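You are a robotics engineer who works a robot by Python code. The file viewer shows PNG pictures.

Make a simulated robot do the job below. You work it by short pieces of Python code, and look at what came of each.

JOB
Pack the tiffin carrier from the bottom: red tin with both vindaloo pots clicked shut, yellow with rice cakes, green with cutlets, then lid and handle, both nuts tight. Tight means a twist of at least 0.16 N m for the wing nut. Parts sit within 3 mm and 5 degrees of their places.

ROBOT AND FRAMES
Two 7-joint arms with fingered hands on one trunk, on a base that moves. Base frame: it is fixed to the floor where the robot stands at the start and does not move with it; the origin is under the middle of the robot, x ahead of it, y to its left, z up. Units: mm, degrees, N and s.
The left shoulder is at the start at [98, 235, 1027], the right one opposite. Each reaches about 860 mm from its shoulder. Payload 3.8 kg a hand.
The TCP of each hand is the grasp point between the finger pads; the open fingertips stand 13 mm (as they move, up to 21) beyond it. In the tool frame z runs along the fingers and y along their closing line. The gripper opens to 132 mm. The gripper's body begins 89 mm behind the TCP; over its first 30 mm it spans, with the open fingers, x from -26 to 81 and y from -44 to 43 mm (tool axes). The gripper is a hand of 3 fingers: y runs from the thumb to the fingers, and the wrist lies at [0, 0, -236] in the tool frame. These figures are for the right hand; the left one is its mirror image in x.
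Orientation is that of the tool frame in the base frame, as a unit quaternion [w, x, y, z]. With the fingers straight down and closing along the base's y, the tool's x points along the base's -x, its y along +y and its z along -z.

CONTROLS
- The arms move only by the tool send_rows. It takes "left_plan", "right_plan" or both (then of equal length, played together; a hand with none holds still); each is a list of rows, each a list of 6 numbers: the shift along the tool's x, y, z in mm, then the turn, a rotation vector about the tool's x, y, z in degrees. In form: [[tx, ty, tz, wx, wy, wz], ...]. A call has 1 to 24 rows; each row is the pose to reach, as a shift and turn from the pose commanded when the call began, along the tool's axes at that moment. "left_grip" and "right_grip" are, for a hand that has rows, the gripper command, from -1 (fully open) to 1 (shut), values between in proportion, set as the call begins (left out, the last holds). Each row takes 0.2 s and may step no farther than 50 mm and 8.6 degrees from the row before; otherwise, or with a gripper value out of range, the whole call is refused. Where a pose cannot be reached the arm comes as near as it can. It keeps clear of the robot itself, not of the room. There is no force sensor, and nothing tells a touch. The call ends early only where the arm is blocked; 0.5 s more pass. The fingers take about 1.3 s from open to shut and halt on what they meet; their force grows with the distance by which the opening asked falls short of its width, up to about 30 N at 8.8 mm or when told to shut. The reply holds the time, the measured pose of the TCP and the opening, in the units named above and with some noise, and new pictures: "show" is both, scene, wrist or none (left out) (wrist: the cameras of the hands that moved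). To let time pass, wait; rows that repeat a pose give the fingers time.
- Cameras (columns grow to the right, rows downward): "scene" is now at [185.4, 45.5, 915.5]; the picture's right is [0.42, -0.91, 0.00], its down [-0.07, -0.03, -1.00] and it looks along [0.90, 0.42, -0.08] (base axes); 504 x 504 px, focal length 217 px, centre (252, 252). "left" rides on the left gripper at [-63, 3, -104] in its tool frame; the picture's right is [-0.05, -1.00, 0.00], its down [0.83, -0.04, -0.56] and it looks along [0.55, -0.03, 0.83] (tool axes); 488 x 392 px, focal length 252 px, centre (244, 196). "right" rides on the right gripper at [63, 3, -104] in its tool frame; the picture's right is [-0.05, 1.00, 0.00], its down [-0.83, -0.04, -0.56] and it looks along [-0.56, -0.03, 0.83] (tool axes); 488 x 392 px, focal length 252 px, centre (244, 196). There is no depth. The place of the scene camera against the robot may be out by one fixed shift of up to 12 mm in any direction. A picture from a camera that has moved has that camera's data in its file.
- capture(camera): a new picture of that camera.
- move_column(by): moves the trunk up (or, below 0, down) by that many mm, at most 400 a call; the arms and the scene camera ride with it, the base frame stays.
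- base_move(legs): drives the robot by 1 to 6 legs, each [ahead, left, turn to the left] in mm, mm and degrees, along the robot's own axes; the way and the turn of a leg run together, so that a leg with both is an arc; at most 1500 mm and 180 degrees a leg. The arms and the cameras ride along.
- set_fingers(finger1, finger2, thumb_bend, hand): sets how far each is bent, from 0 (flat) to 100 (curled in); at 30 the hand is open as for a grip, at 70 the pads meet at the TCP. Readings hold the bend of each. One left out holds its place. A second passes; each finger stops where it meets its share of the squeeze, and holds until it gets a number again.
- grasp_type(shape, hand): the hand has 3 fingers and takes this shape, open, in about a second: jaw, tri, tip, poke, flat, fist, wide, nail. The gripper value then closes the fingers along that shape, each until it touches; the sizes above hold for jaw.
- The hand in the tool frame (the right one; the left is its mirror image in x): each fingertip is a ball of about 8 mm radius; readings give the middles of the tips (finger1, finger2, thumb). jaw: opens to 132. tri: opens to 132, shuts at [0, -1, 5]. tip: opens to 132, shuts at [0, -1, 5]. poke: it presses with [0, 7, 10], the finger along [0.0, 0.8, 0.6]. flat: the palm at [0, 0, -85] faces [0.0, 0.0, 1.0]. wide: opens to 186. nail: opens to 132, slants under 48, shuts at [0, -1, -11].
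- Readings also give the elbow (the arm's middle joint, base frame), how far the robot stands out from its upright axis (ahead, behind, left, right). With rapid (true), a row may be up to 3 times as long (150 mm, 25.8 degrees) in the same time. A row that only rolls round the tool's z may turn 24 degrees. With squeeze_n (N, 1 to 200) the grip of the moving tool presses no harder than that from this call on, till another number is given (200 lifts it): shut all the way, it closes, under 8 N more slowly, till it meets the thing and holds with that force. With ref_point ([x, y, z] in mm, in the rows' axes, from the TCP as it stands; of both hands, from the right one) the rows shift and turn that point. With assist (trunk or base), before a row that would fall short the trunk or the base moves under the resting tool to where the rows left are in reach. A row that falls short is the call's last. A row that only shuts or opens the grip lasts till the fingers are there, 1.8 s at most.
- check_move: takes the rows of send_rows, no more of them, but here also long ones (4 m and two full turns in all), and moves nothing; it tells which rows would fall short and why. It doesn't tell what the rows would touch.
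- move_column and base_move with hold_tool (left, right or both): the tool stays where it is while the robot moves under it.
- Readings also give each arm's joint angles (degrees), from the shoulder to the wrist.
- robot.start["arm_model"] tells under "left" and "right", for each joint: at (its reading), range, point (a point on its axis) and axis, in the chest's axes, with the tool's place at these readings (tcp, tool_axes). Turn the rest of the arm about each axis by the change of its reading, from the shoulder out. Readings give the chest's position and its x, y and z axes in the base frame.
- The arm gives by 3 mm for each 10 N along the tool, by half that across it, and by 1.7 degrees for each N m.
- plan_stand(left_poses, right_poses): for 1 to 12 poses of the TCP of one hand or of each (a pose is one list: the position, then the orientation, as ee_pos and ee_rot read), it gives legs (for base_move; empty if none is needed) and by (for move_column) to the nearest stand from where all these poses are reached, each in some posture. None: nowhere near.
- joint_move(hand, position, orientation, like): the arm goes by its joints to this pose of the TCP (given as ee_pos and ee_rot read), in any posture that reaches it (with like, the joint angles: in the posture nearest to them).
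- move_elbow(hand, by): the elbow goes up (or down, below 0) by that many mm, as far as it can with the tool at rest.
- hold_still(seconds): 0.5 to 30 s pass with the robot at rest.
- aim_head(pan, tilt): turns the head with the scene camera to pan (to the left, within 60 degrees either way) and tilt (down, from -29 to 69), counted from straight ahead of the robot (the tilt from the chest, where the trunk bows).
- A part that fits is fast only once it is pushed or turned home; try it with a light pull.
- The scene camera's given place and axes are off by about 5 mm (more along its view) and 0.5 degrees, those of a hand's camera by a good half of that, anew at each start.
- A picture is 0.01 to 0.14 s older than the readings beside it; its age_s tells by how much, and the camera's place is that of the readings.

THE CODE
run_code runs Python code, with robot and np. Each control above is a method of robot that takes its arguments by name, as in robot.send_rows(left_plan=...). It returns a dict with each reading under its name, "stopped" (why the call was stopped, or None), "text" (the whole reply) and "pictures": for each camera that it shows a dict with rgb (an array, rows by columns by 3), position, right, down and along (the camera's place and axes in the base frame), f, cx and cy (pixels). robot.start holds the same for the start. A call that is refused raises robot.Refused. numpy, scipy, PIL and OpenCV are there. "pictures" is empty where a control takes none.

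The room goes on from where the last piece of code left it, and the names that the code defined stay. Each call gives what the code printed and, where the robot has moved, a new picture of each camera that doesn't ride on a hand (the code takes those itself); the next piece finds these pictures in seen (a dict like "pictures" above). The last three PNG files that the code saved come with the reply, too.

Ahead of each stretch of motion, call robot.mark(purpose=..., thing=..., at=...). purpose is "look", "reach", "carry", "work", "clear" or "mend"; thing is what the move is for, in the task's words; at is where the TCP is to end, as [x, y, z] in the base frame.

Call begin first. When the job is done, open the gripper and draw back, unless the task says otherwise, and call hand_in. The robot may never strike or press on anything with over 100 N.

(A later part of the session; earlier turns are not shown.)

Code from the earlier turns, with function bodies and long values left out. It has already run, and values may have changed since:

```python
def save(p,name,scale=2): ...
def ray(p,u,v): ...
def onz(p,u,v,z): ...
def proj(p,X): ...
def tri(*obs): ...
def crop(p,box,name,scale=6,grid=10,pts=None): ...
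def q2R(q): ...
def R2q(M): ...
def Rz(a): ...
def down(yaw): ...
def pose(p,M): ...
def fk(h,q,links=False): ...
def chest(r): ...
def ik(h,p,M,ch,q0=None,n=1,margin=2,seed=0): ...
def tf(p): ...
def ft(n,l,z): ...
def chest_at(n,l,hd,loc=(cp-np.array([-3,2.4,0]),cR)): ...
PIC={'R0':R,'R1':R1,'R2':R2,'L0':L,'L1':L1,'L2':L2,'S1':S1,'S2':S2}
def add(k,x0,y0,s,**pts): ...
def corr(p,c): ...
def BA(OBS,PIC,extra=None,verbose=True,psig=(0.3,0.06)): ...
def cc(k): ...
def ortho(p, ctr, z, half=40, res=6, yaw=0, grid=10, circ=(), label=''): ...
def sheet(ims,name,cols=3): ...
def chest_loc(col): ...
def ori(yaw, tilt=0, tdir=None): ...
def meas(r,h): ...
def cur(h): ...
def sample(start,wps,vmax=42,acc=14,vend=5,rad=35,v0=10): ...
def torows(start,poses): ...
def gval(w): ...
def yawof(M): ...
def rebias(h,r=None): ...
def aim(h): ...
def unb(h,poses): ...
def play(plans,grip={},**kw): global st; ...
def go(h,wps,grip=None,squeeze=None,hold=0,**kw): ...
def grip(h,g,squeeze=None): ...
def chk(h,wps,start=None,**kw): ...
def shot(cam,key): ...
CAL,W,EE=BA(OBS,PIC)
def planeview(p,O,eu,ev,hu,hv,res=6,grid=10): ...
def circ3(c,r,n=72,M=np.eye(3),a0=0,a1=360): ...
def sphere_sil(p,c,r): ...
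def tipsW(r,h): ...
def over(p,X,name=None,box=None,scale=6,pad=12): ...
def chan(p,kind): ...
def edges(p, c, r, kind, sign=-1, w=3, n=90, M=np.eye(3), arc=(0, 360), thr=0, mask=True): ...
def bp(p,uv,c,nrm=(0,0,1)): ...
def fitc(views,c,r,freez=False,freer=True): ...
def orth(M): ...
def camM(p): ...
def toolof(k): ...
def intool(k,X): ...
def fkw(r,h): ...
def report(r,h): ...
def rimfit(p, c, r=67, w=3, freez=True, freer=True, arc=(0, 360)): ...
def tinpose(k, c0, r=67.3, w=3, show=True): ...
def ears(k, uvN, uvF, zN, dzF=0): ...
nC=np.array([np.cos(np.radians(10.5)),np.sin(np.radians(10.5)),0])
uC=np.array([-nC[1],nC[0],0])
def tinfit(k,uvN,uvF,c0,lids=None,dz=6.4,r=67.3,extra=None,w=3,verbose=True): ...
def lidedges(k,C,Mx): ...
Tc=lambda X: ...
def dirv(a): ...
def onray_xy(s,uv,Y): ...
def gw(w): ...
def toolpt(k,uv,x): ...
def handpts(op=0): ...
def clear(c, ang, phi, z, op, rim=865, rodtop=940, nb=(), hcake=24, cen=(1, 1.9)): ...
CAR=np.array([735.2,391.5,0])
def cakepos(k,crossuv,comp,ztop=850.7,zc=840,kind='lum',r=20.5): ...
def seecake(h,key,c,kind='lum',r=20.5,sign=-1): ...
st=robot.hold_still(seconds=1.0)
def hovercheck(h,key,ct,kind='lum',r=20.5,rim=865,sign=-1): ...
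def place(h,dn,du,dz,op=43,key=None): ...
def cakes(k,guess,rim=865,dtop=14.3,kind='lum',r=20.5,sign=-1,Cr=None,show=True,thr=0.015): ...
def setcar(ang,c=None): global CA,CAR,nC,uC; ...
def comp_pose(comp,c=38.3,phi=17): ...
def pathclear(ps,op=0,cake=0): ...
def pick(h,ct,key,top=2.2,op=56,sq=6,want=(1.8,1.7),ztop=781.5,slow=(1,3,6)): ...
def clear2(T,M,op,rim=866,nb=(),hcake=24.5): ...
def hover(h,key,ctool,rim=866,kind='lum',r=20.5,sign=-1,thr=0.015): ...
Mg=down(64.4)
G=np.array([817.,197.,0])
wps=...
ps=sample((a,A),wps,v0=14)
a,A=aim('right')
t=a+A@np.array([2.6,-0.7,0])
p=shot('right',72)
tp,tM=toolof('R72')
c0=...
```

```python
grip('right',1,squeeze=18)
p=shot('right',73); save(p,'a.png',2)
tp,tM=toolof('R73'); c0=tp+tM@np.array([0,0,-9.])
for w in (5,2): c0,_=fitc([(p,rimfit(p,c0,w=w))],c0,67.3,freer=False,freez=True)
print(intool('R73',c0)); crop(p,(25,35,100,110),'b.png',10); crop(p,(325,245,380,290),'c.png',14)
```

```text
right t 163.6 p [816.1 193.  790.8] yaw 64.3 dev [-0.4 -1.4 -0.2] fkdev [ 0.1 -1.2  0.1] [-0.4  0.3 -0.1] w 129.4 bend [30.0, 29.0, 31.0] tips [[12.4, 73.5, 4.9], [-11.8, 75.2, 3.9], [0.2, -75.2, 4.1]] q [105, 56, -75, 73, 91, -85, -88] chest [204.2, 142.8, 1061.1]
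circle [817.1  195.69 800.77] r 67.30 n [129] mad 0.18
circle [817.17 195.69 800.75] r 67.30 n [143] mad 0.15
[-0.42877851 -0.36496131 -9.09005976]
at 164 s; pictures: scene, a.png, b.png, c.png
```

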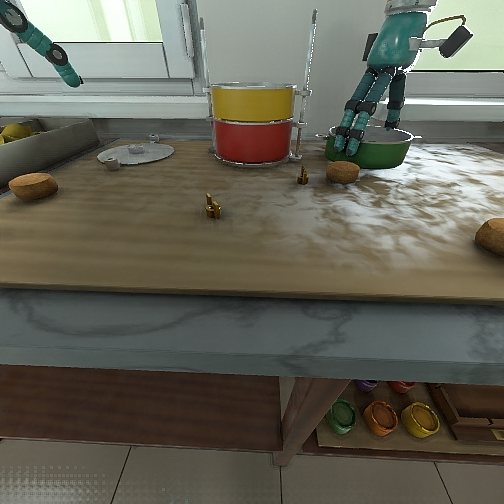

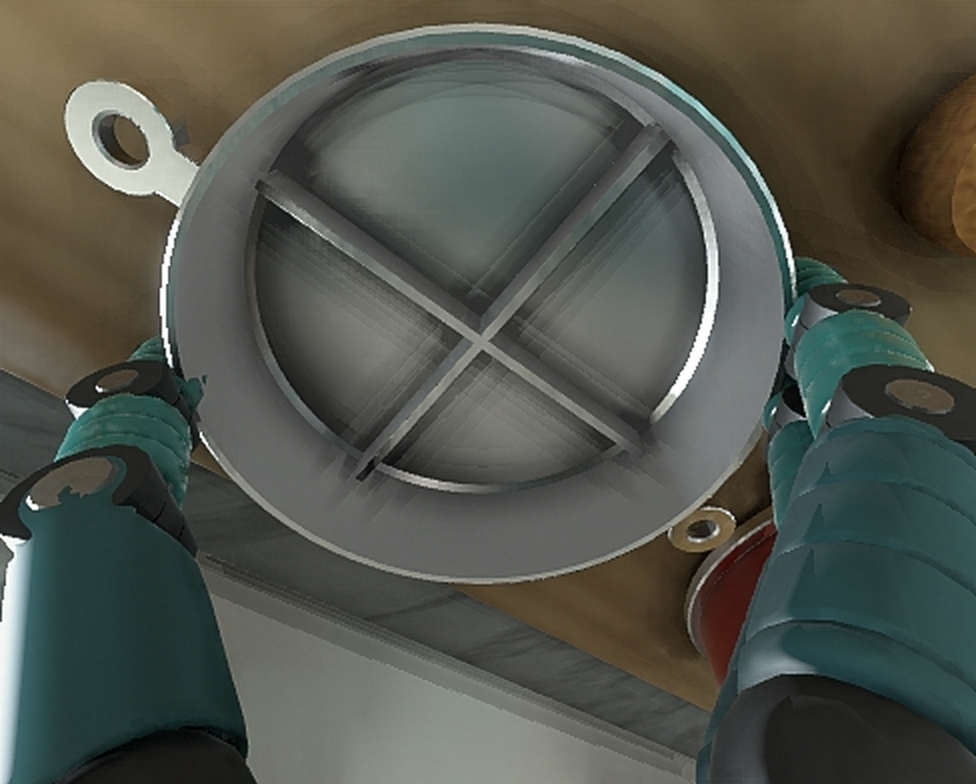

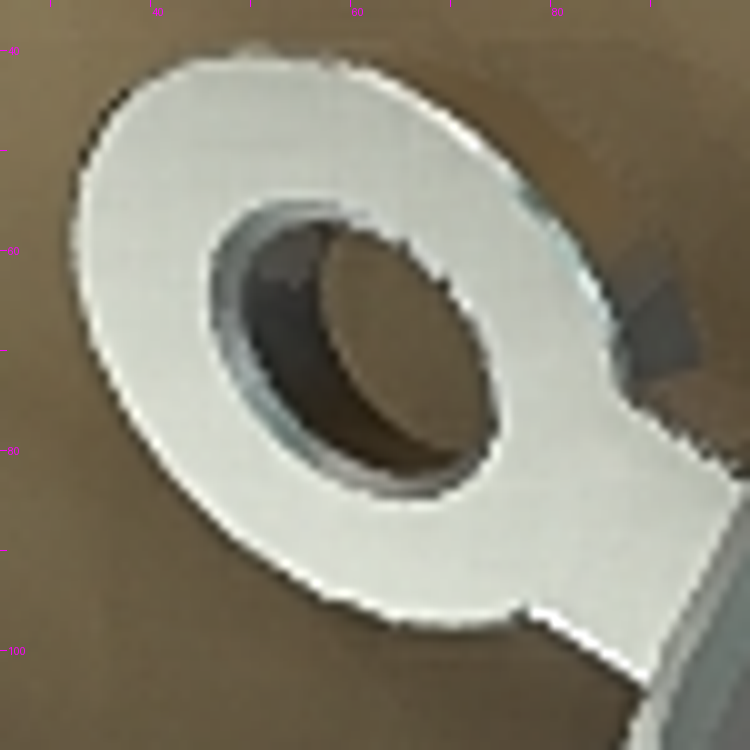

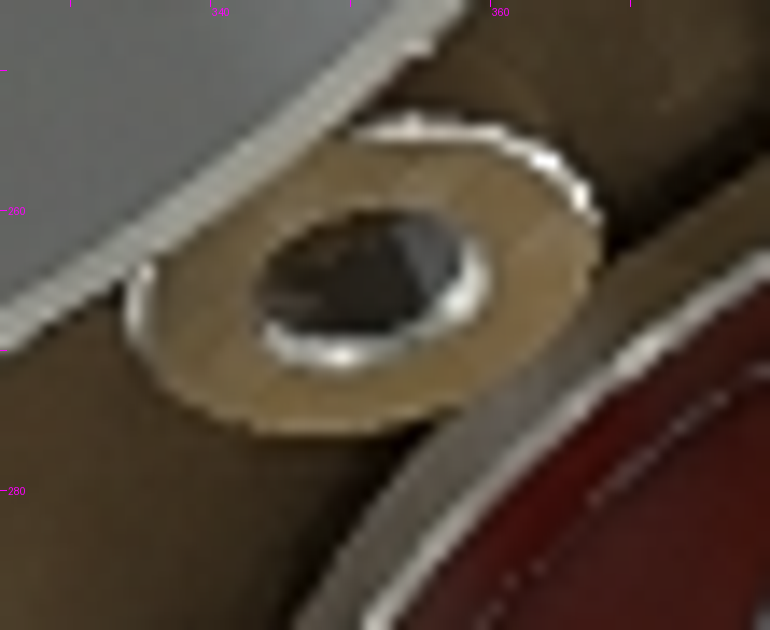

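```python
N,F=ears('R73',(60.5,70.0),(351.4,265.3),-4)
ct=intool('R73',(N+F)/2); rel=np.degrees(np.arctan2(*(N-F)[[1,0]]))-yawof(toolof('R73')[1])
yawT=CA-90-rel; Mt=down(yawT); t=CAR-Mt@ct; t[2]=950; print(ct,rel,yawT,t)
a,A=aim('right')
wps=[(np.array([a[0]-3,a[1]+3,992]),A,50),(np.r_[t[:2],990],Mt,22),(t,Mt)]
ps=sample((a,A),wps,v0=6,acc=10,vmax=36,vend=4)
rods=[CAR[:2]+sg*82*uC[:2] for sg in (1,-1)]
for i,(p_,M_) in enumerate(ps):
    dd=min(np.hypot(max(np.linalg.norm(p_[:2]-r_)-68.3-3,0),max(p_[2]-32-940,0)) for r_ in rods)
    print(p_.round(0),round(yawof(M_)),round(dd,1),pathclear(ps[max(i-1,0):i+1],48))
chk('right',wps)
```

```text
R73 N [ 53.72 -61.48  -3.37] F [-55.06  61.25  -4.21] dir -67.36 rel yaw -131.55 [848.6 120.3 795.4] [785.4 271.6 795.4]
[-0.6715527  -0.11493341 -3.78612112] -131.5520214728266 46.35202147282659 [736.45331191 383.5933984  950.        ]
[816. 194. 797.] 64 58.7 1000000000.0
[816. 195. 813.] 64 58.4 46.9
[816. 195. 838.] 64 57.8 46.5
[815. 196. 874.] 64 57.1 46.0
[815. 196. 909.] 64 56.4 45.5
[814. 197. 944.] 64 55.6 45.1
[811. 204. 973.] 64 48.0 46.0
[803. 222. 988.] 62 32.8 45.6
[791. 252. 991.] 59 19.4 37.2
[778. 284. 991.] 56 19.1 36.7
[764. 317. 991.] 53 18.7 48.3
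[751. 348. 990.] 50 18.4 69.7
[741. 372. 989.] 47 17.1 57.6
[737. 383. 978.] 46 11.3 46.3
[736. 384. 964.] 46 10.3 37.9
[736. 384. 954.] 46 10.3 34.9
[736. 384. 950.] 46 10.3 34.3
15 rows; max err 0.0 end q [ 128.   27.  -74.   46.   96. -100.  -64.] min [ 106.   27.  -74.   42.   91. -104.  -89.] max [131.  58. -71.  74.  98. -86. -64.]
every row is in reach
right fingertips at the last pose, as now bent (base frame): [[676.0, 425.0, 945.0], [691.0, 444.0, 945.0], [791.0, 331.0, 945.0]]
at 164 s; pictures: scene
```

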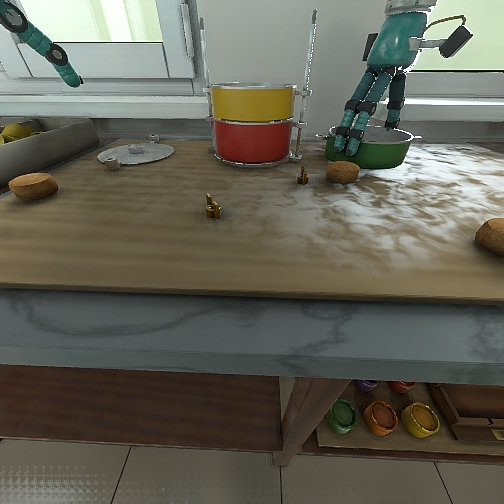

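```python
robot.mark(purpose='carry',thing='green tin',at=[float(t[0]),float(t[1]),898.5])
play({'right':ps})
p=shot('right',74); s=shot('scene',74); save(p,'a.png',2)
crop(s,(185,0,335,60),'b.png',7); crop(p,(25,35,125,125),'c.png',9)
```

```text
right t 167.4 p [738.3 382.8 948.2] yaw 46.5 dev [ 1.8 -0.8 -1.8] fkdev [ 0.8 -1.7 -0.6] [-0.4  0.4  0.2] w 130.0 bend [31.0, 29.0, 31.0] tips [[12.4, 73.5, 4.9], [-11.8, 75.2, 3.9], [0.2, -75.2, 4.1]] q [127, 27, -73, 45, 95, -100, -65] chest [203.2, 142.3, 1063.7]
at 167 s; pictures: scene, a.png, b.png, c.png
```

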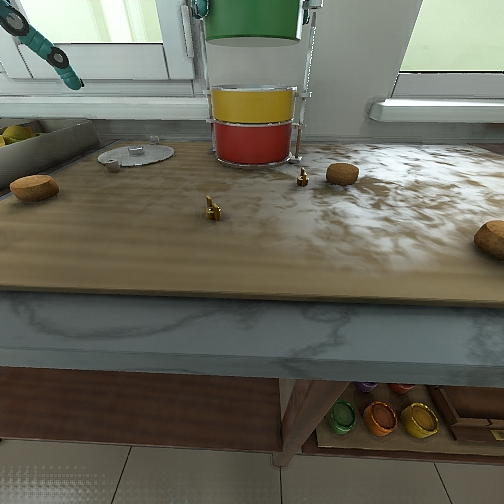

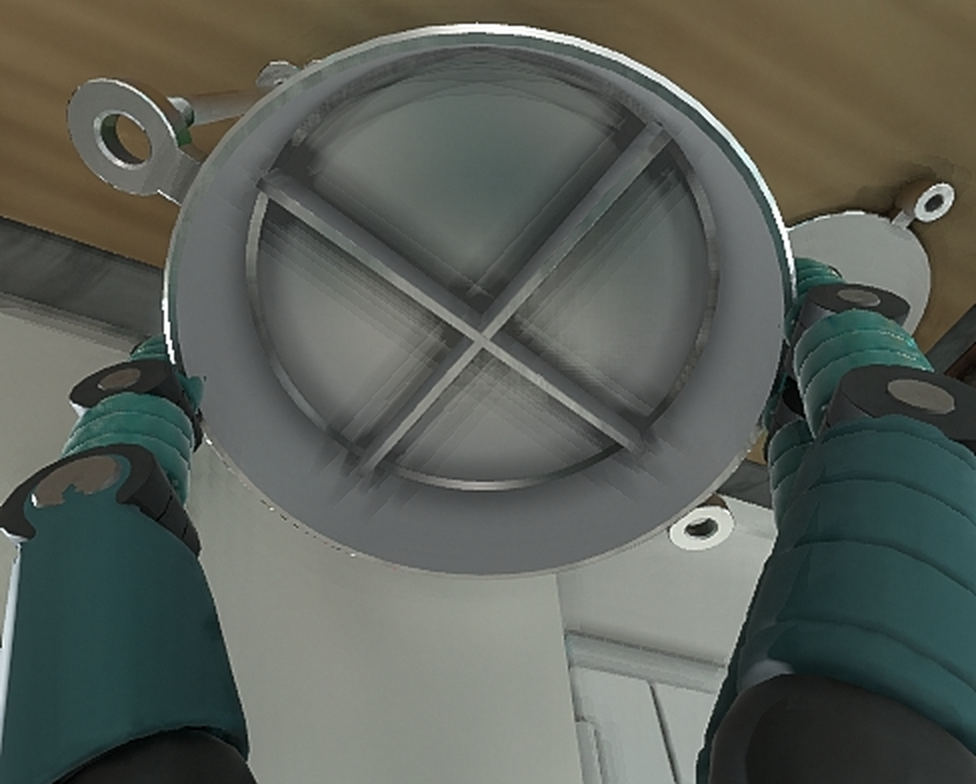

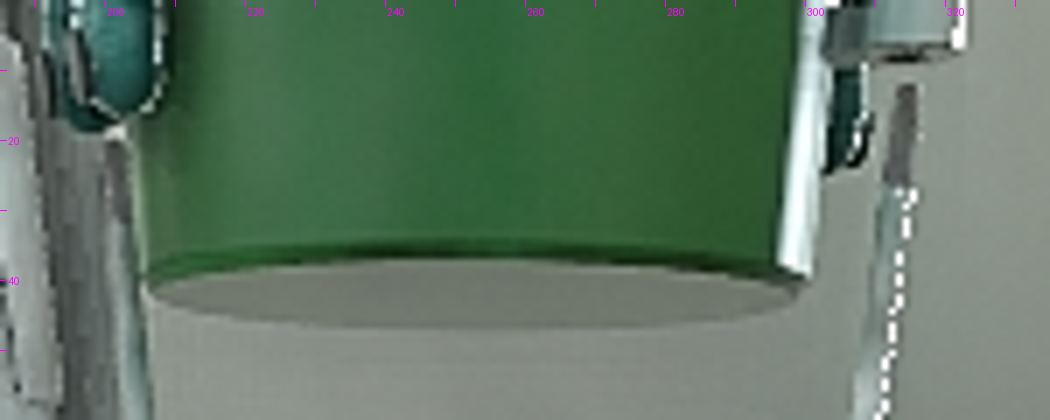

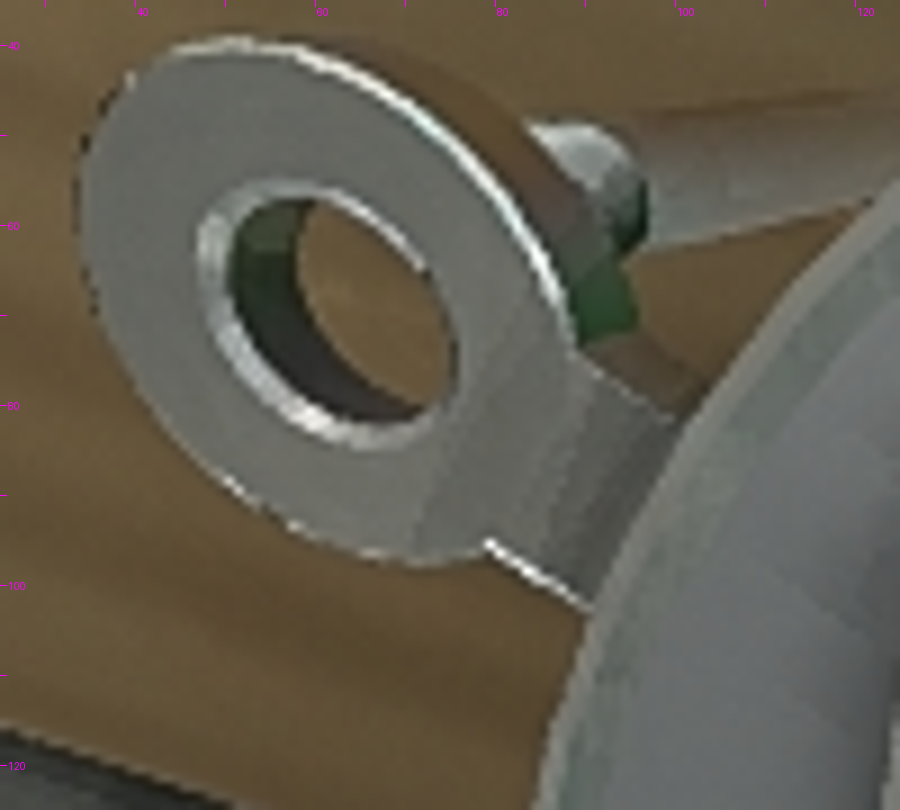

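```python
N,F=ears('R74',(61.4,69.6),(350.7,264.0),-4)
q=cc('R74')
hole=onray_xy(s,(315.2,7.6),N); tip=onray_xy(s,(314.7,12.0),N); tb=onray_xy(s,(313.4,26.2),N)
print(hole.round(1),tip.round(1),tb.round(1),'du',(tip-hole)@uC,'gap',hole[2]-tip[2])
zb=N[2]-7.5-(hole[2]-tb[2])
for dz in (-1.5,0,1.5):
    B=onz(q,89.3,56.5,zb+dz); print(B.round(1),'dn %.1f du %.1f'%((B-N)@nC,(B-N)@uC))
B=onz(q,89.3,56.5,zb)
over(q,[circ3(B,3.3,20),circ3(N,4.4,20),np.array([B+[0,0,z] for z in range(-120,14,4)])],'a.png',box=(25,20,165,110),scale=7)
crop(s,(300,0,330,32),'b.png',24)
```

```text
R74 N [ 53.77 -61.53  -2.71] F [-55.04  61.17  -3.25] dir -85.10 rel yaw -131.57 [746.3 302.3 952.3] [732.3 465.7 952.3]
[746.  303.4 944.3] [746.1 303.4 940.5] [746.2 302.7 927.9] du -0.07328422455832134 gap 3.753810420337686
[746.2 299.2 926.9] dn -0.4 du -3.1
[745.5 299.8 928.4] dn -1.0 du -2.5
[744.9 300.3 929.9] dn -1.6 du -2.0
at 167 s; pictures: a.png, b.png
```

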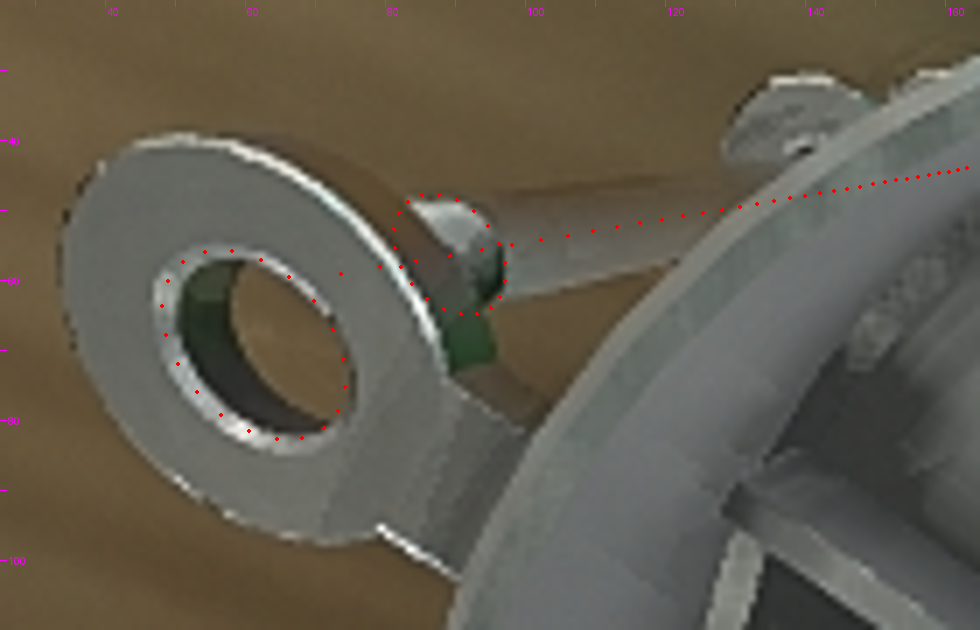

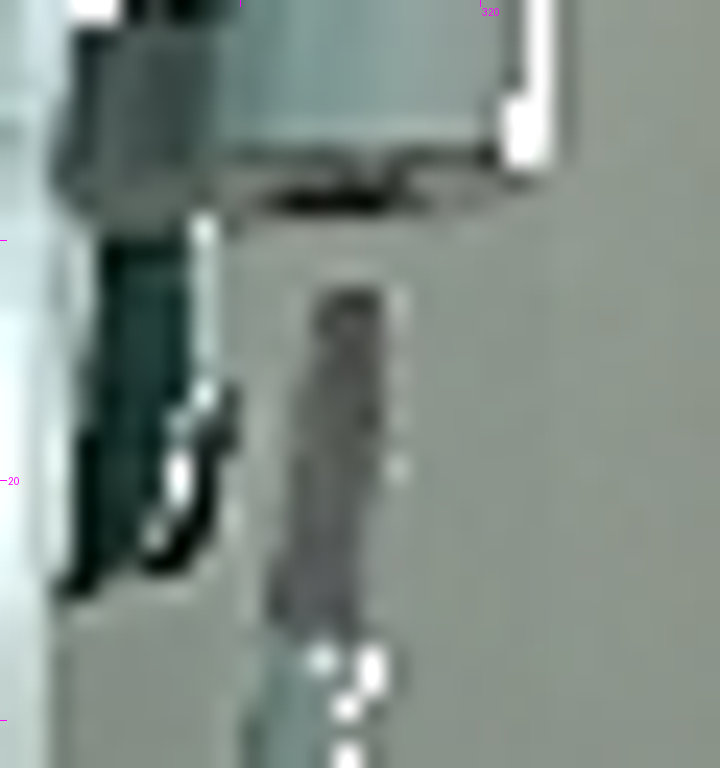

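```python
a,A=aim('right'); t=a-1.5*nC-1.7*uC
play({'right':[(t-[0,0,z],A) for z in (0.3,1.5,3.5,6,9,12,15)]})
p=shot('right',75); s=shot('scene',75); save(p,'a.png',2)
crop(s,(185,0,335,70),'b.png',7)
```

```text
right t 169.1 p [735.1 380.4 934.4] yaw 46.5 dev [-0.  -1.4 -0.6] fkdev [-0.2 -1.4 -0.2] [-0.4  0.4  0.2] w 130.0 bend [31.0, 29.0, 31.0] tips [[12.4, 73.5, 4.9], [-11.8, 75.2, 3.9], [0.2, -75.2, 4.1]] q [125, 28, -73, 48, 95, -99, -64] chest [203.2, 142.4, 1063.7]
at 169 s; pictures: scene, a.png, b.png
```

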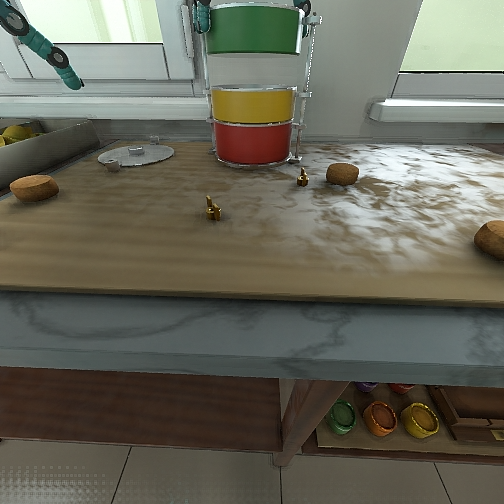

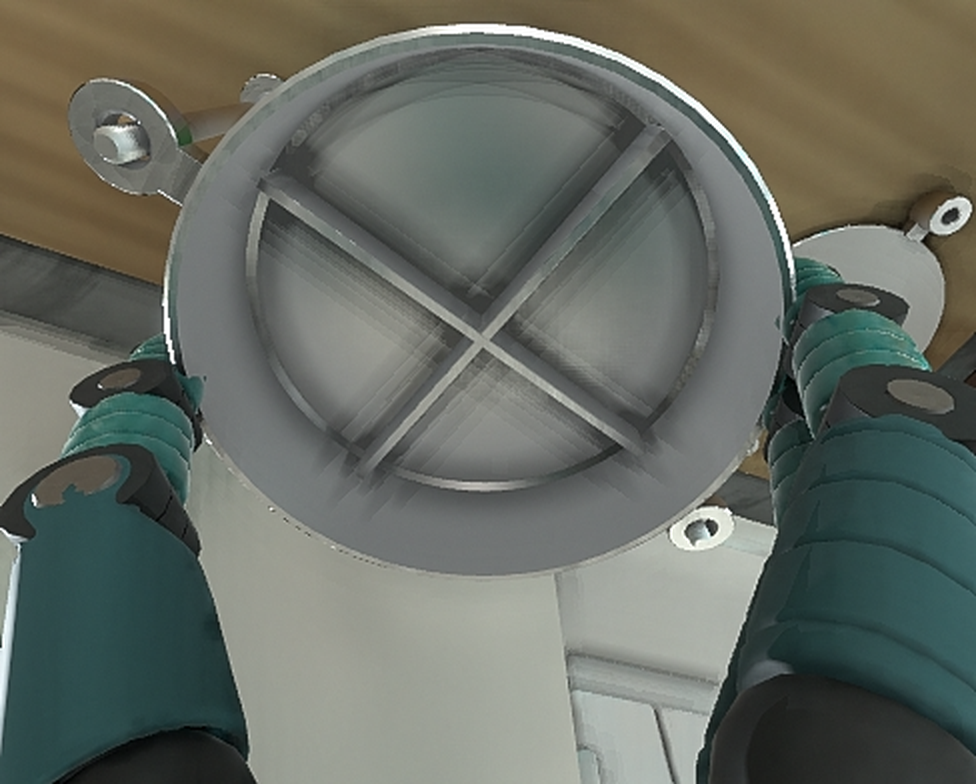

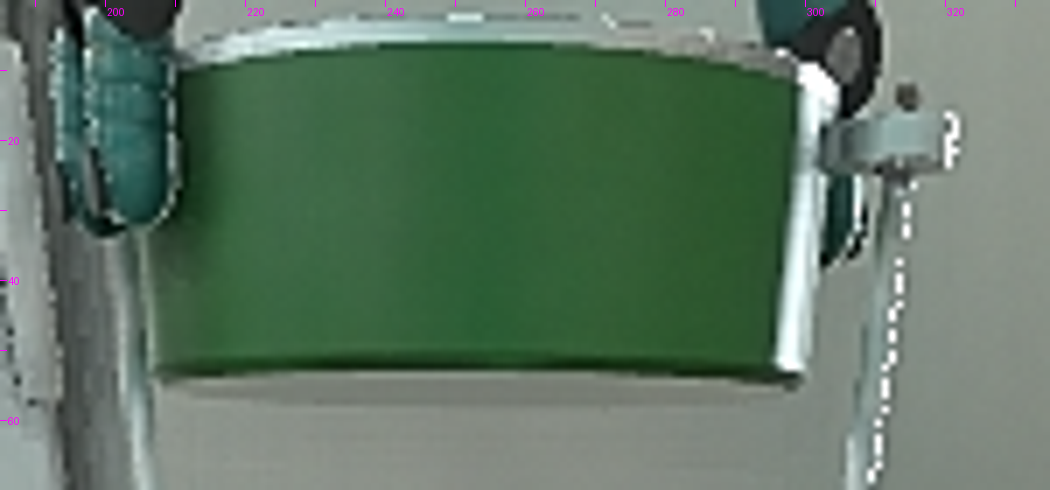

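```python
a,A=aim('right'); t=a+0.6*dirv(50); t[2]=897.6
go('right',[(t,A)],vmax=10,v0=5,acc=4,vend=2.5)
p=shot('right',76); s=shot('scene',76); save(p,'a.png',2)
crop(s,(185,0,335,130),'b.png',7)
tp,tM=toolof('R76'); c0=tp+tM@np.array([0,0,-9.])
for w in (4,2): c0,_=fitc([(p,rimfit(p,c0,w=w))],c0,67.3,freer=False,freez=True)
print(intool('R76',c0))
```

```text
right t 170.6 p [737.3 381.  899.5] yaw 46.5 dev [ 1.8 -1.2  1.9] fkdev [ 0.5 -1.3  1.7] [-0.3  0.2  0.2] w 130.0 bend [31.0, 29.0, 31.0] tips [[12.4, 73.5, 4.9], [-11.8, 75.2, 3.9], [0.2, -75.2, 4.1]] q [122, 28, -73, 50, 93, -96, -63] chest [202.9, 142.2, 1063.7]
circle [736.95 383.44 907.49] r 67.30 n [136] mad 0.29
circle [737.01 383.44 907.36] r 67.30 n [130] mad 0.16
[-0.47968983 -0.08614199 -8.48004631]
at 171 s; pictures: scene, a.png, b.png
```

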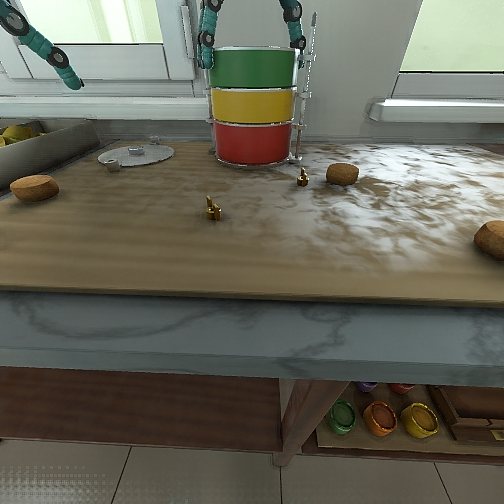

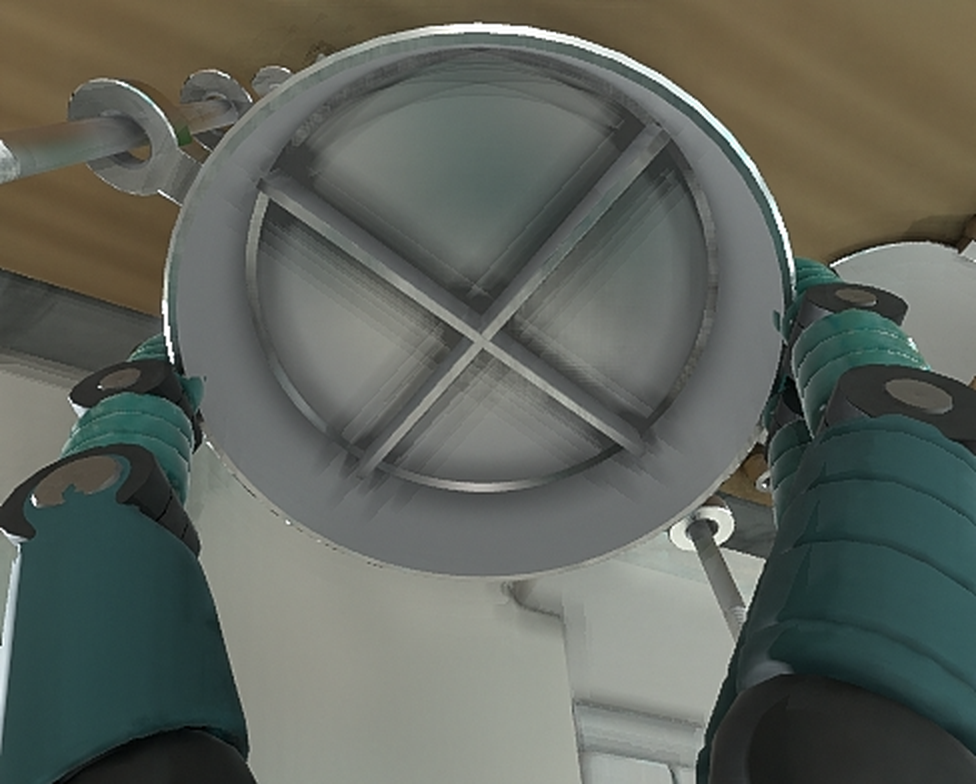

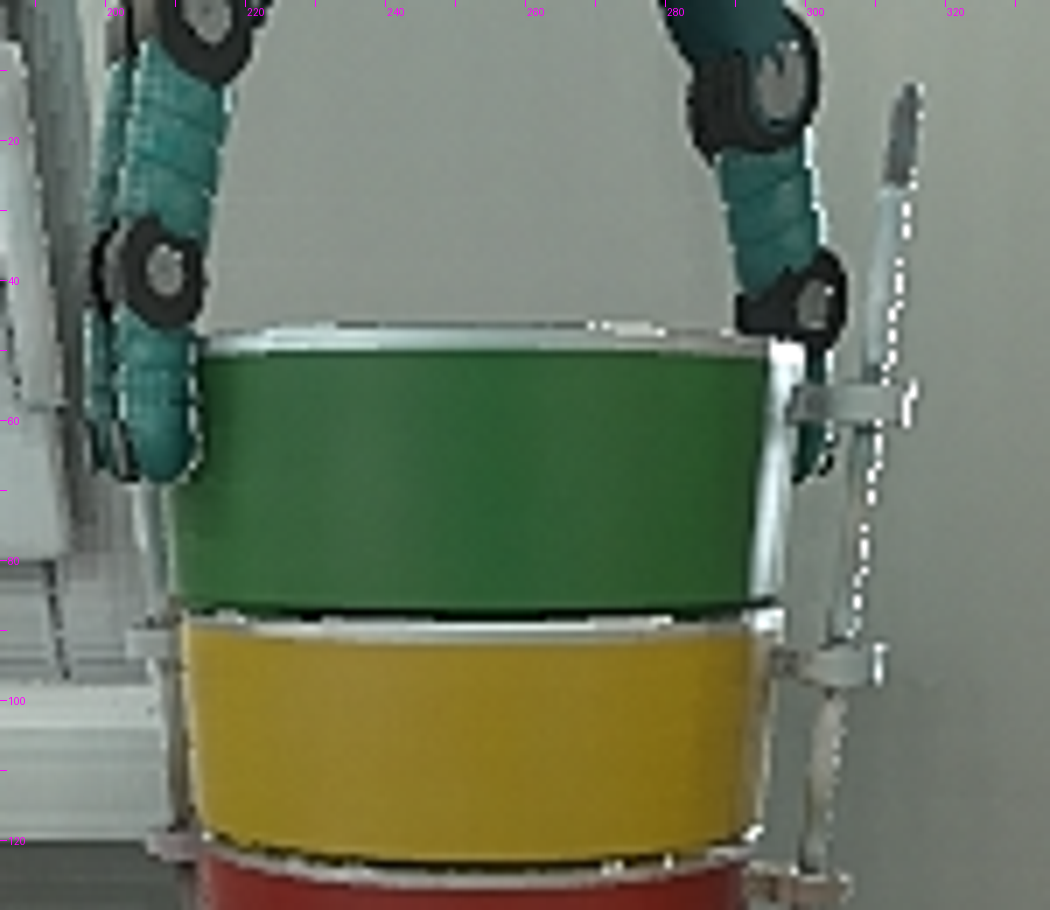

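```python
p=shot('left',76); save(p,'a.png',2)
print(aim('left'), st['left_ee_pos'], W['cutA'],W['cutB'],W['cutC'],W['cutD'])
```

```text
(array([467.7, 562. , 865. ]), array([[-3.32993723e-01, -9.40345264e-01,  6.97564737e-02],
       [-9.42641491e-01,  3.33806859e-01, -6.93889390e-18],
       [-2.32851894e-02, -6.57553464e-02, -9.97564050e-01]])) [467.2, 559.8, 866.0] [580.12142064  60.86582514 775.74598062] [685.90203482 217.82821157 777.21938214] [373.21880302 518.05073268 777.32405708] [467.84196323 564.58851216 778.22858482]
at 171 s; pictures: a.png
```

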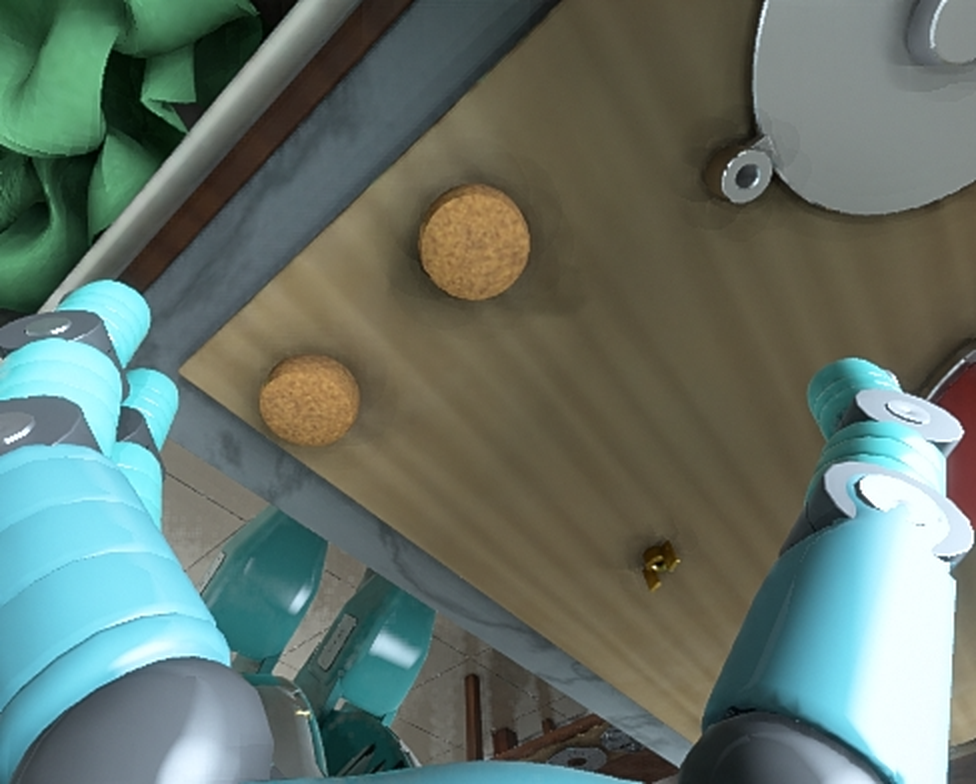

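```python
p=cc('L76'); crop(p,(195,80,280,165),'a.png',9)
for c in (38.3,37,36):
  for phi in (5,10,17,24):
    X,yaw=comp_pose(315,c,phi); M=down(yaw)
    print(c,phi,[clear2(np.r_[(X-M@np.array([1.5,0.5,0]))[:2],907+dz],M,2.5,rim=907,nb=(45,225),hcake=19)[0] for dz in (2,0,-2,-4,-6,-8)])
```

```text
38.3 5 [-0.4, -4.9, -7.4, -9.4, -9.4, -9.4]
38.3 10 [1.4, -2.6, -5.1, -7.0, -7.0, -7.0]
38.3 17 [1.5, 0.6, -1.5, -3.3, -5.4, -8.1]
38.3 24 [-0.7, -1.7, -2.5, -4.2, -7.9, -10.7]
37 5 [0.4, -3.9, -6.5, -8.5, -8.5, -8.5]
37 10 [1.5, -1.7, -4.2, -6.1, -6.1, -6.1]
37 17 [2.2, 0.6, -0.7, -2.6, -4.3, -7.0]
37 24 [0.2, -0.6, -1.6, -3.0, -6.8, -9.6]
36 5 [1.0, -3.1, -5.8, -7.8, -7.8, -7.8]
36 10 [1.5, -1.0, -3.5, -5.5, -5.5, -5.5]
36 17 [2.6, 0.6, -0.1, -2.0, -3.5, -6.2]
36 24 [1.0, 0.2, -0.9, -2.1, -5.9, -8.7]
at 171 s; pictures: a.png
```

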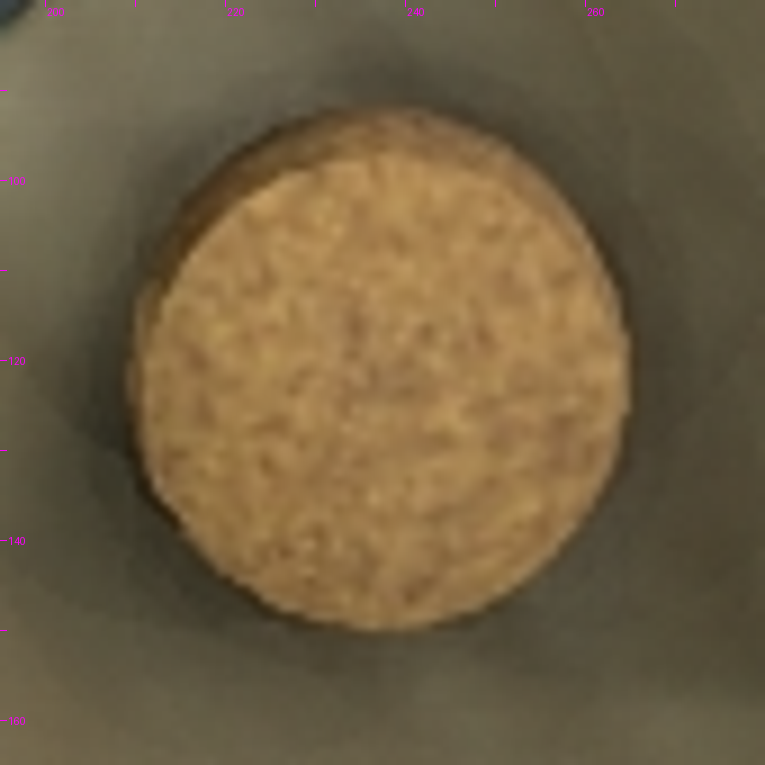

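```python
s=cc('S76') if 'S76' in PIC else shot('scene',76)
crop(s,(320,155,365,192),'a.png',18); crop(cc('R71'),(395,5,488,110),'b.png',7)
q=cc('L76'); c=np.array([467.8,564.6,776.5])
for w in (5,2,1.5): c,r_=fitc([(q,edges(q,c,20,'lum',sign=-1,thr=0.015,w=w))],c,20,freer=True)
cD=c.copy()
c=np.array([373.2,518,776.5])
for w in (5,2,1.5): c,r_=fitc([(q,edges(q,c,20,'lum',sign=-1,thr=0.015,w=w))],c,20,freer=True)
cC=c.copy()
over(q,[circ3(cD,r_,40),circ3(cC,r_,40)],'c.png',scale=5,pad=15)
```

```text
circle [468.73 564.27 776.5 ] r 20.84 n [90] mad 0.25
circle [468.6  564.18 776.5 ] r 20.73 n [82] mad 0.15
circle [468.59 564.17 776.5 ] r 20.69 n [74] mad 0.10
circle [372.49 516.58 776.5 ] r 20.62 n [85] mad 0.25
circle [372.41 516.53 776.5 ] r 20.55 n [85] mad 0.14
circle [372.4  516.51 776.5 ] r 20.57 n [82] mad 0.14
at 171 s; pictures: a.png, b.png, c.png
```

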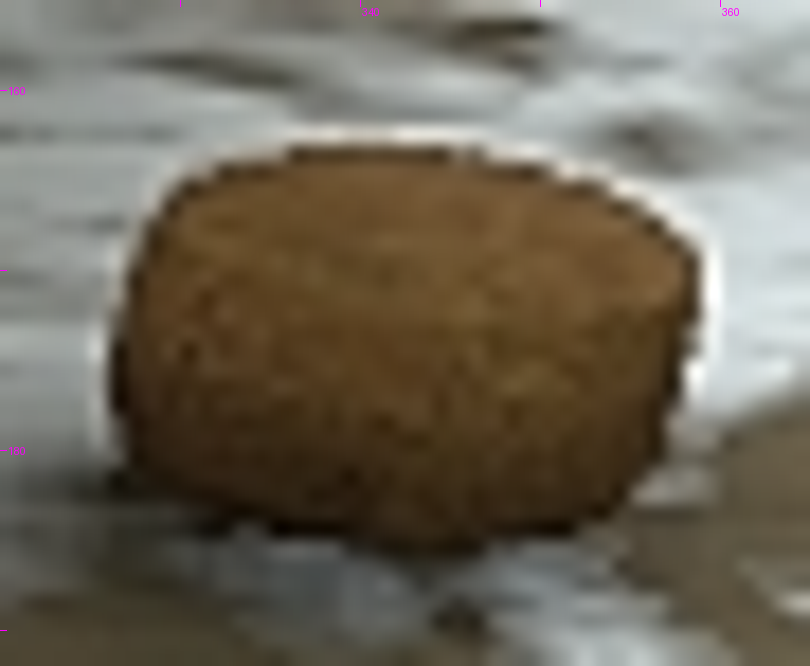

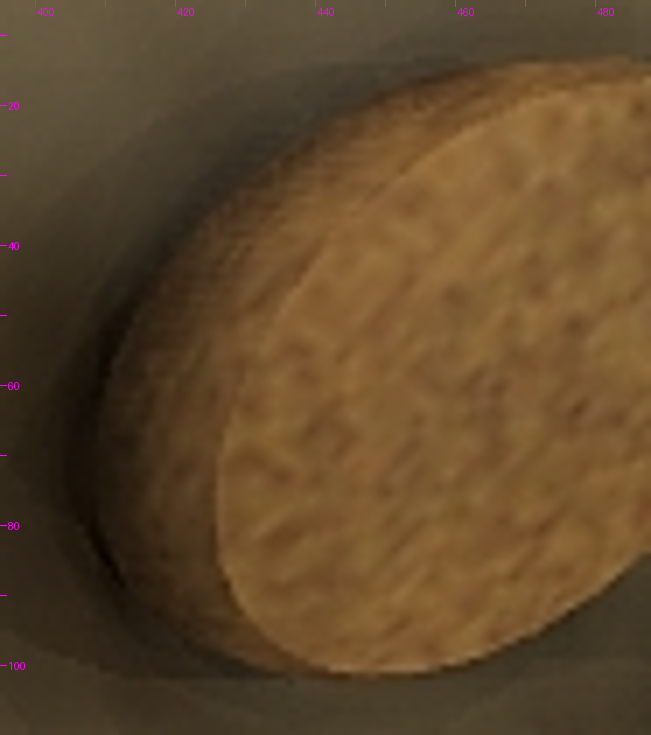

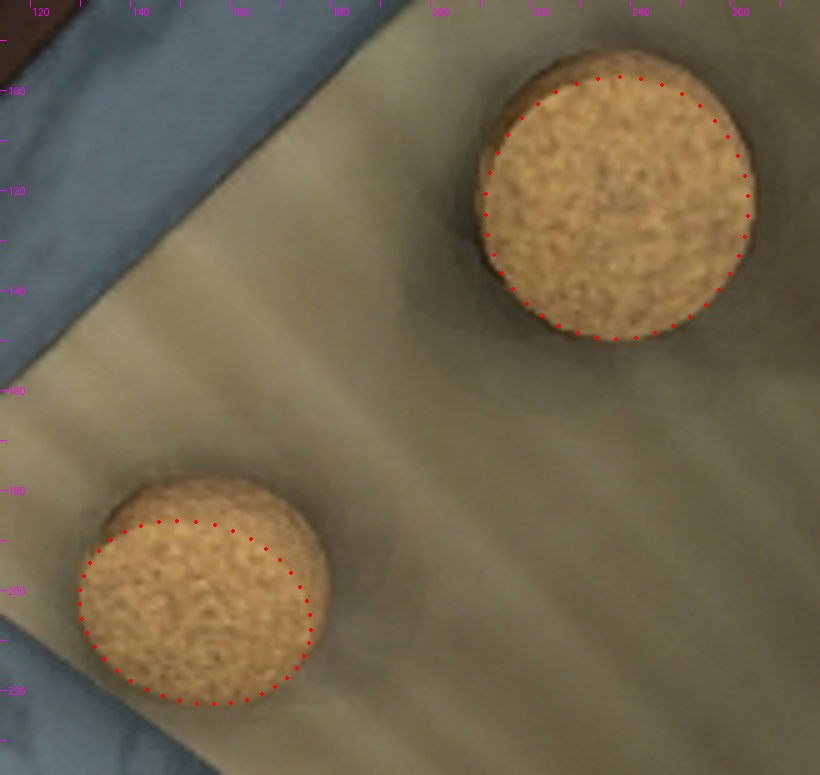

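```python
print(st['left_joint angles'], [j['range'] for j in robot.start['arm_model']['left']['joints']] if 'joints' in robot.start['arm_model']['left'] else robot.start['arm_model']['left'].keys())
for h in ('left','right'):
  for comp in (45,135,225,315):
    X,yaw=comp_pose(comp)
    q0=np.array(st[h+'_joint angles'],float); q0[6]=(yaw-68) if h=='left' else (-16-yaw)
    if h=='left': q0[:6]=[122,28,73,50,-93,-96] if False else q0[:6]
    for z in (909,935,975):
        r=ik(h,np.r_[X[:2],z],down(yaw),chest(st),q0); print(h,comp,round(yaw),z,[np.round(x,1) for x in r])
```

```text
[97.0, 87.4, -62.0, 120.5, -84.8, 85.2, 13.1] dict_keys(['at', 'range', 'point', 'axis', 'slides', 'tcp', 'tool_axes'])
left 45 67 909 [np.float64(0.0), array([125.5,  16.1, -71.1,  21.3, -91.1,  96.9, -15.7])]
left 45 67 935 [np.float64(0.5), array([129.3,  12.1, -70.5,  10.9, -91.6,  98.9, -21.2])]
left 45 67 975 [np.float64(4.9), array([133.2,  13.3, -75.6,  10.9, -85.6, 100.7, -21.2])]
left 135 -57 909 [np.float64(0.0), array([ 119.8,   33.5,  -69.4,   59.9,  -88.7,   97.9, -119.3])]
left 135 -57 935 [np.float64(0.0), array([ 122.3,   33.4,  -68.8,   58.2,  -87.7,  100.2, -120. ])]
left 135 -57 975 [np.float64(0.0), array([ 126.2,   32.7,  -68. ,   54.4,  -86.4,  103.7, -121.7])]
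left 225 -113 909 [np.float64(1.3), array([ 120.9,   27.5,  -68.4,   58.9,  -89.9,   98.2, -170. ])]
left 225 -113 935 [np.float64(2.6), array([ 122.8,   27.5,  -66.5,   58. ,  -89.8,  100.8, -170. ])]
left 225 -113 975 [np.float64(5.7), array([ 125.8,   27.4,  -63.9,   56. ,  -89.8,  104.4, -170. ])]
left 315 123 909 [np.float64(0.5), array([128.1,   6.4, -66.4,  10.9, -95.7,  96.9,  39.8])]
left 315 123 935 [np.float64(2.6), array([131.4,   7.5, -78.1,  10.9, -83. ,  97.4,  39.8])]
left 315 123 975 [np.float64(6.9), array([135.1,   8.7, -80.6,  10.9, -79.4,  99.5,  39.7])]
right 45 67 909 [np.float64(2.9), array([ 127.5,    9.8,  -71.3,   11. ,   88.7,  -95.9, -103.2])]
right 45 67 935 [np.float64(4.9), array([ 129. ,   10.2,  -62.3,   10.9,   80.3,  -98.5, -103.3])]
right 45 67 975 [np.float64(9.2), array([ 132.9,   11.5,  -67.2,   10.9,   86.1, -100.3, -103.2])]
right 135 -57 909 [np.float64(0.0), array([123.8,  23.7, -72.7,  48.5,  93. , -96.3,  44.2])]
right 135 -57 935 [np.float64(0.0), array([126.3,  23.5, -72. ,  46.4,  93.9, -98.6,  43.2])]
right 135 -57 975 [np.float64(0.0), array([ 130.3,   22.3,  -71.1,   41.5,   94.9, -102.1,   40.8])]
right 225 -113 909 [np.float64(0.0), array([120.6,  35.6, -71.7,  66.2,  94. , -96.5, 105.7])]
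right 225 -113 935 [np.float64(0.0), array([122.9,  35.5, -71. ,  64.6,  95.2, -98.8, 105. ])]
right 225 -113 975 [np.float64(0.0), array([ 126.7,   35.1,  -69.9,   61.2,   96.8, -102.4,  103.6])]
right 315 123 909 [np.float64(0.0), array([ 122.1,   30.2,  -72.9,   46.9,   92.6,  -96.5, -144.1])]
right 315 123 935 [np.float64(0.0), array([ 124.5,   29.8,  -72.4,   44.7,   93.3,  -98.9, -145.2])]
right 315 123 975 [np.float64(0.0), array([ 128.6,   28.4,  -71.8,   39.5,   94.1, -102.4, -147.7])]
at 171 s; pictures: none, as the robot has not moved
```

```python
a,A=aim('right')
robot.mark(purpose='clear',thing='green tin',at=[float(a[0]),float(a[1]),968.])
grip('right',-0.68)
pr=sample(aim('right'),[(np.r_[a[:2],968.],A)],v0=6,acc=8,vend=12)
Md=down(67); tD=cD-Md@np.array([-1.8,1.0,0]); tD[2]=806
pl=sample(aim('left'),[(tD,Md)],v0=6,acc=5,vmax=14,vend=4)
print(len(pr),len(pl))
play({'right':pr,'left':pl},{'left':gw(60)})
p=shot('right',77); save(p,'b.png',2)
c0=CAR+[0,0,907.]
for w in (5,3,2): c0,_=fitc([(p,rimfit(p,c0,w=w))],c0,67.3,freer=False,freez=True)
cr=[c0-[0,0,26.2]+t_*v for v in (nC,uC) for t_ in np.arange(-64,65,4)]
over(p,[np.array(cr),circ3(c0,67.3,90)],'c.png',scale=3,pad=8)
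c,ct=seecake('left',77,cD,r=20.6)
```

```text
right t 172.0 p [736.3 382.6 896.7] yaw 46.5 dev [ 0.8  0.4 -0.9] fkdev [ 0.1 -0.6  0. ] [-0.3  0.4  0.2] w 155.8 bend [19.0, 19.0, 12.0] tips [[11.3, 84.8, -1.7], [-12.3, 86.0, -1.8], [0.3, -88.4, -2.6]] q [122, 28, -73, 50, 93, -96, -63] chest [203.0, 142.3, 1063.7]
5 7
right t 174.1 p [735.9 381.4 969.1] yaw 46.5 dev [ 0.4 -0.8  1.1] fkdev [ 0.1 -1.6 -0.5] [-0.2  0.3  0.2] w 156.5 bend [19.0, 19.0, 13.0] tips [[11.3, 84.8, -1.7], [-12.3, 86.0, -1.8], [0.3, -88.4, -2.6]] q [128, 27, -72, 43, 95, -102, -66] chest [203.1, 141.5, 1064.3]
left t 174.1 p [468.7 562.2 806.5] yaw 67.2 dev [-0.1  0.1  0.5] fkdev [ 0.6 -1.2  0.1] [-0.   0.3  0.2] w 61.2 bend [53.0, 54.0, 50.0] tips [[-12.1, 34.8, 4.2], [11.8, 34.8, 5.2], [-0.2, -41.7, 3.6]] q [92, 82, -66, 117, -90, 83, 9] chest [203.1, 141.5, 1064.3]
circle [736.85 383.64 908.57] r 67.30 n [178] mad 0.15
circle [736.85 383.63 908.55] r 67.30 n [178] mad 0.19
circle [736.85 383.62 908.52] r 67.30 n [167] mad 0.16
circle [468.3  564.03 776.5 ] r 20.60 n [90] mad 0.17
circle [468.28 564.   776.5 ] r 20.60 n [86] mad 0.11
tool [-1.8  -0.13 31.01] [467.6 562.3 807.5]
at 174 s; pictures: scene, b.png, c.png, a.png
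```

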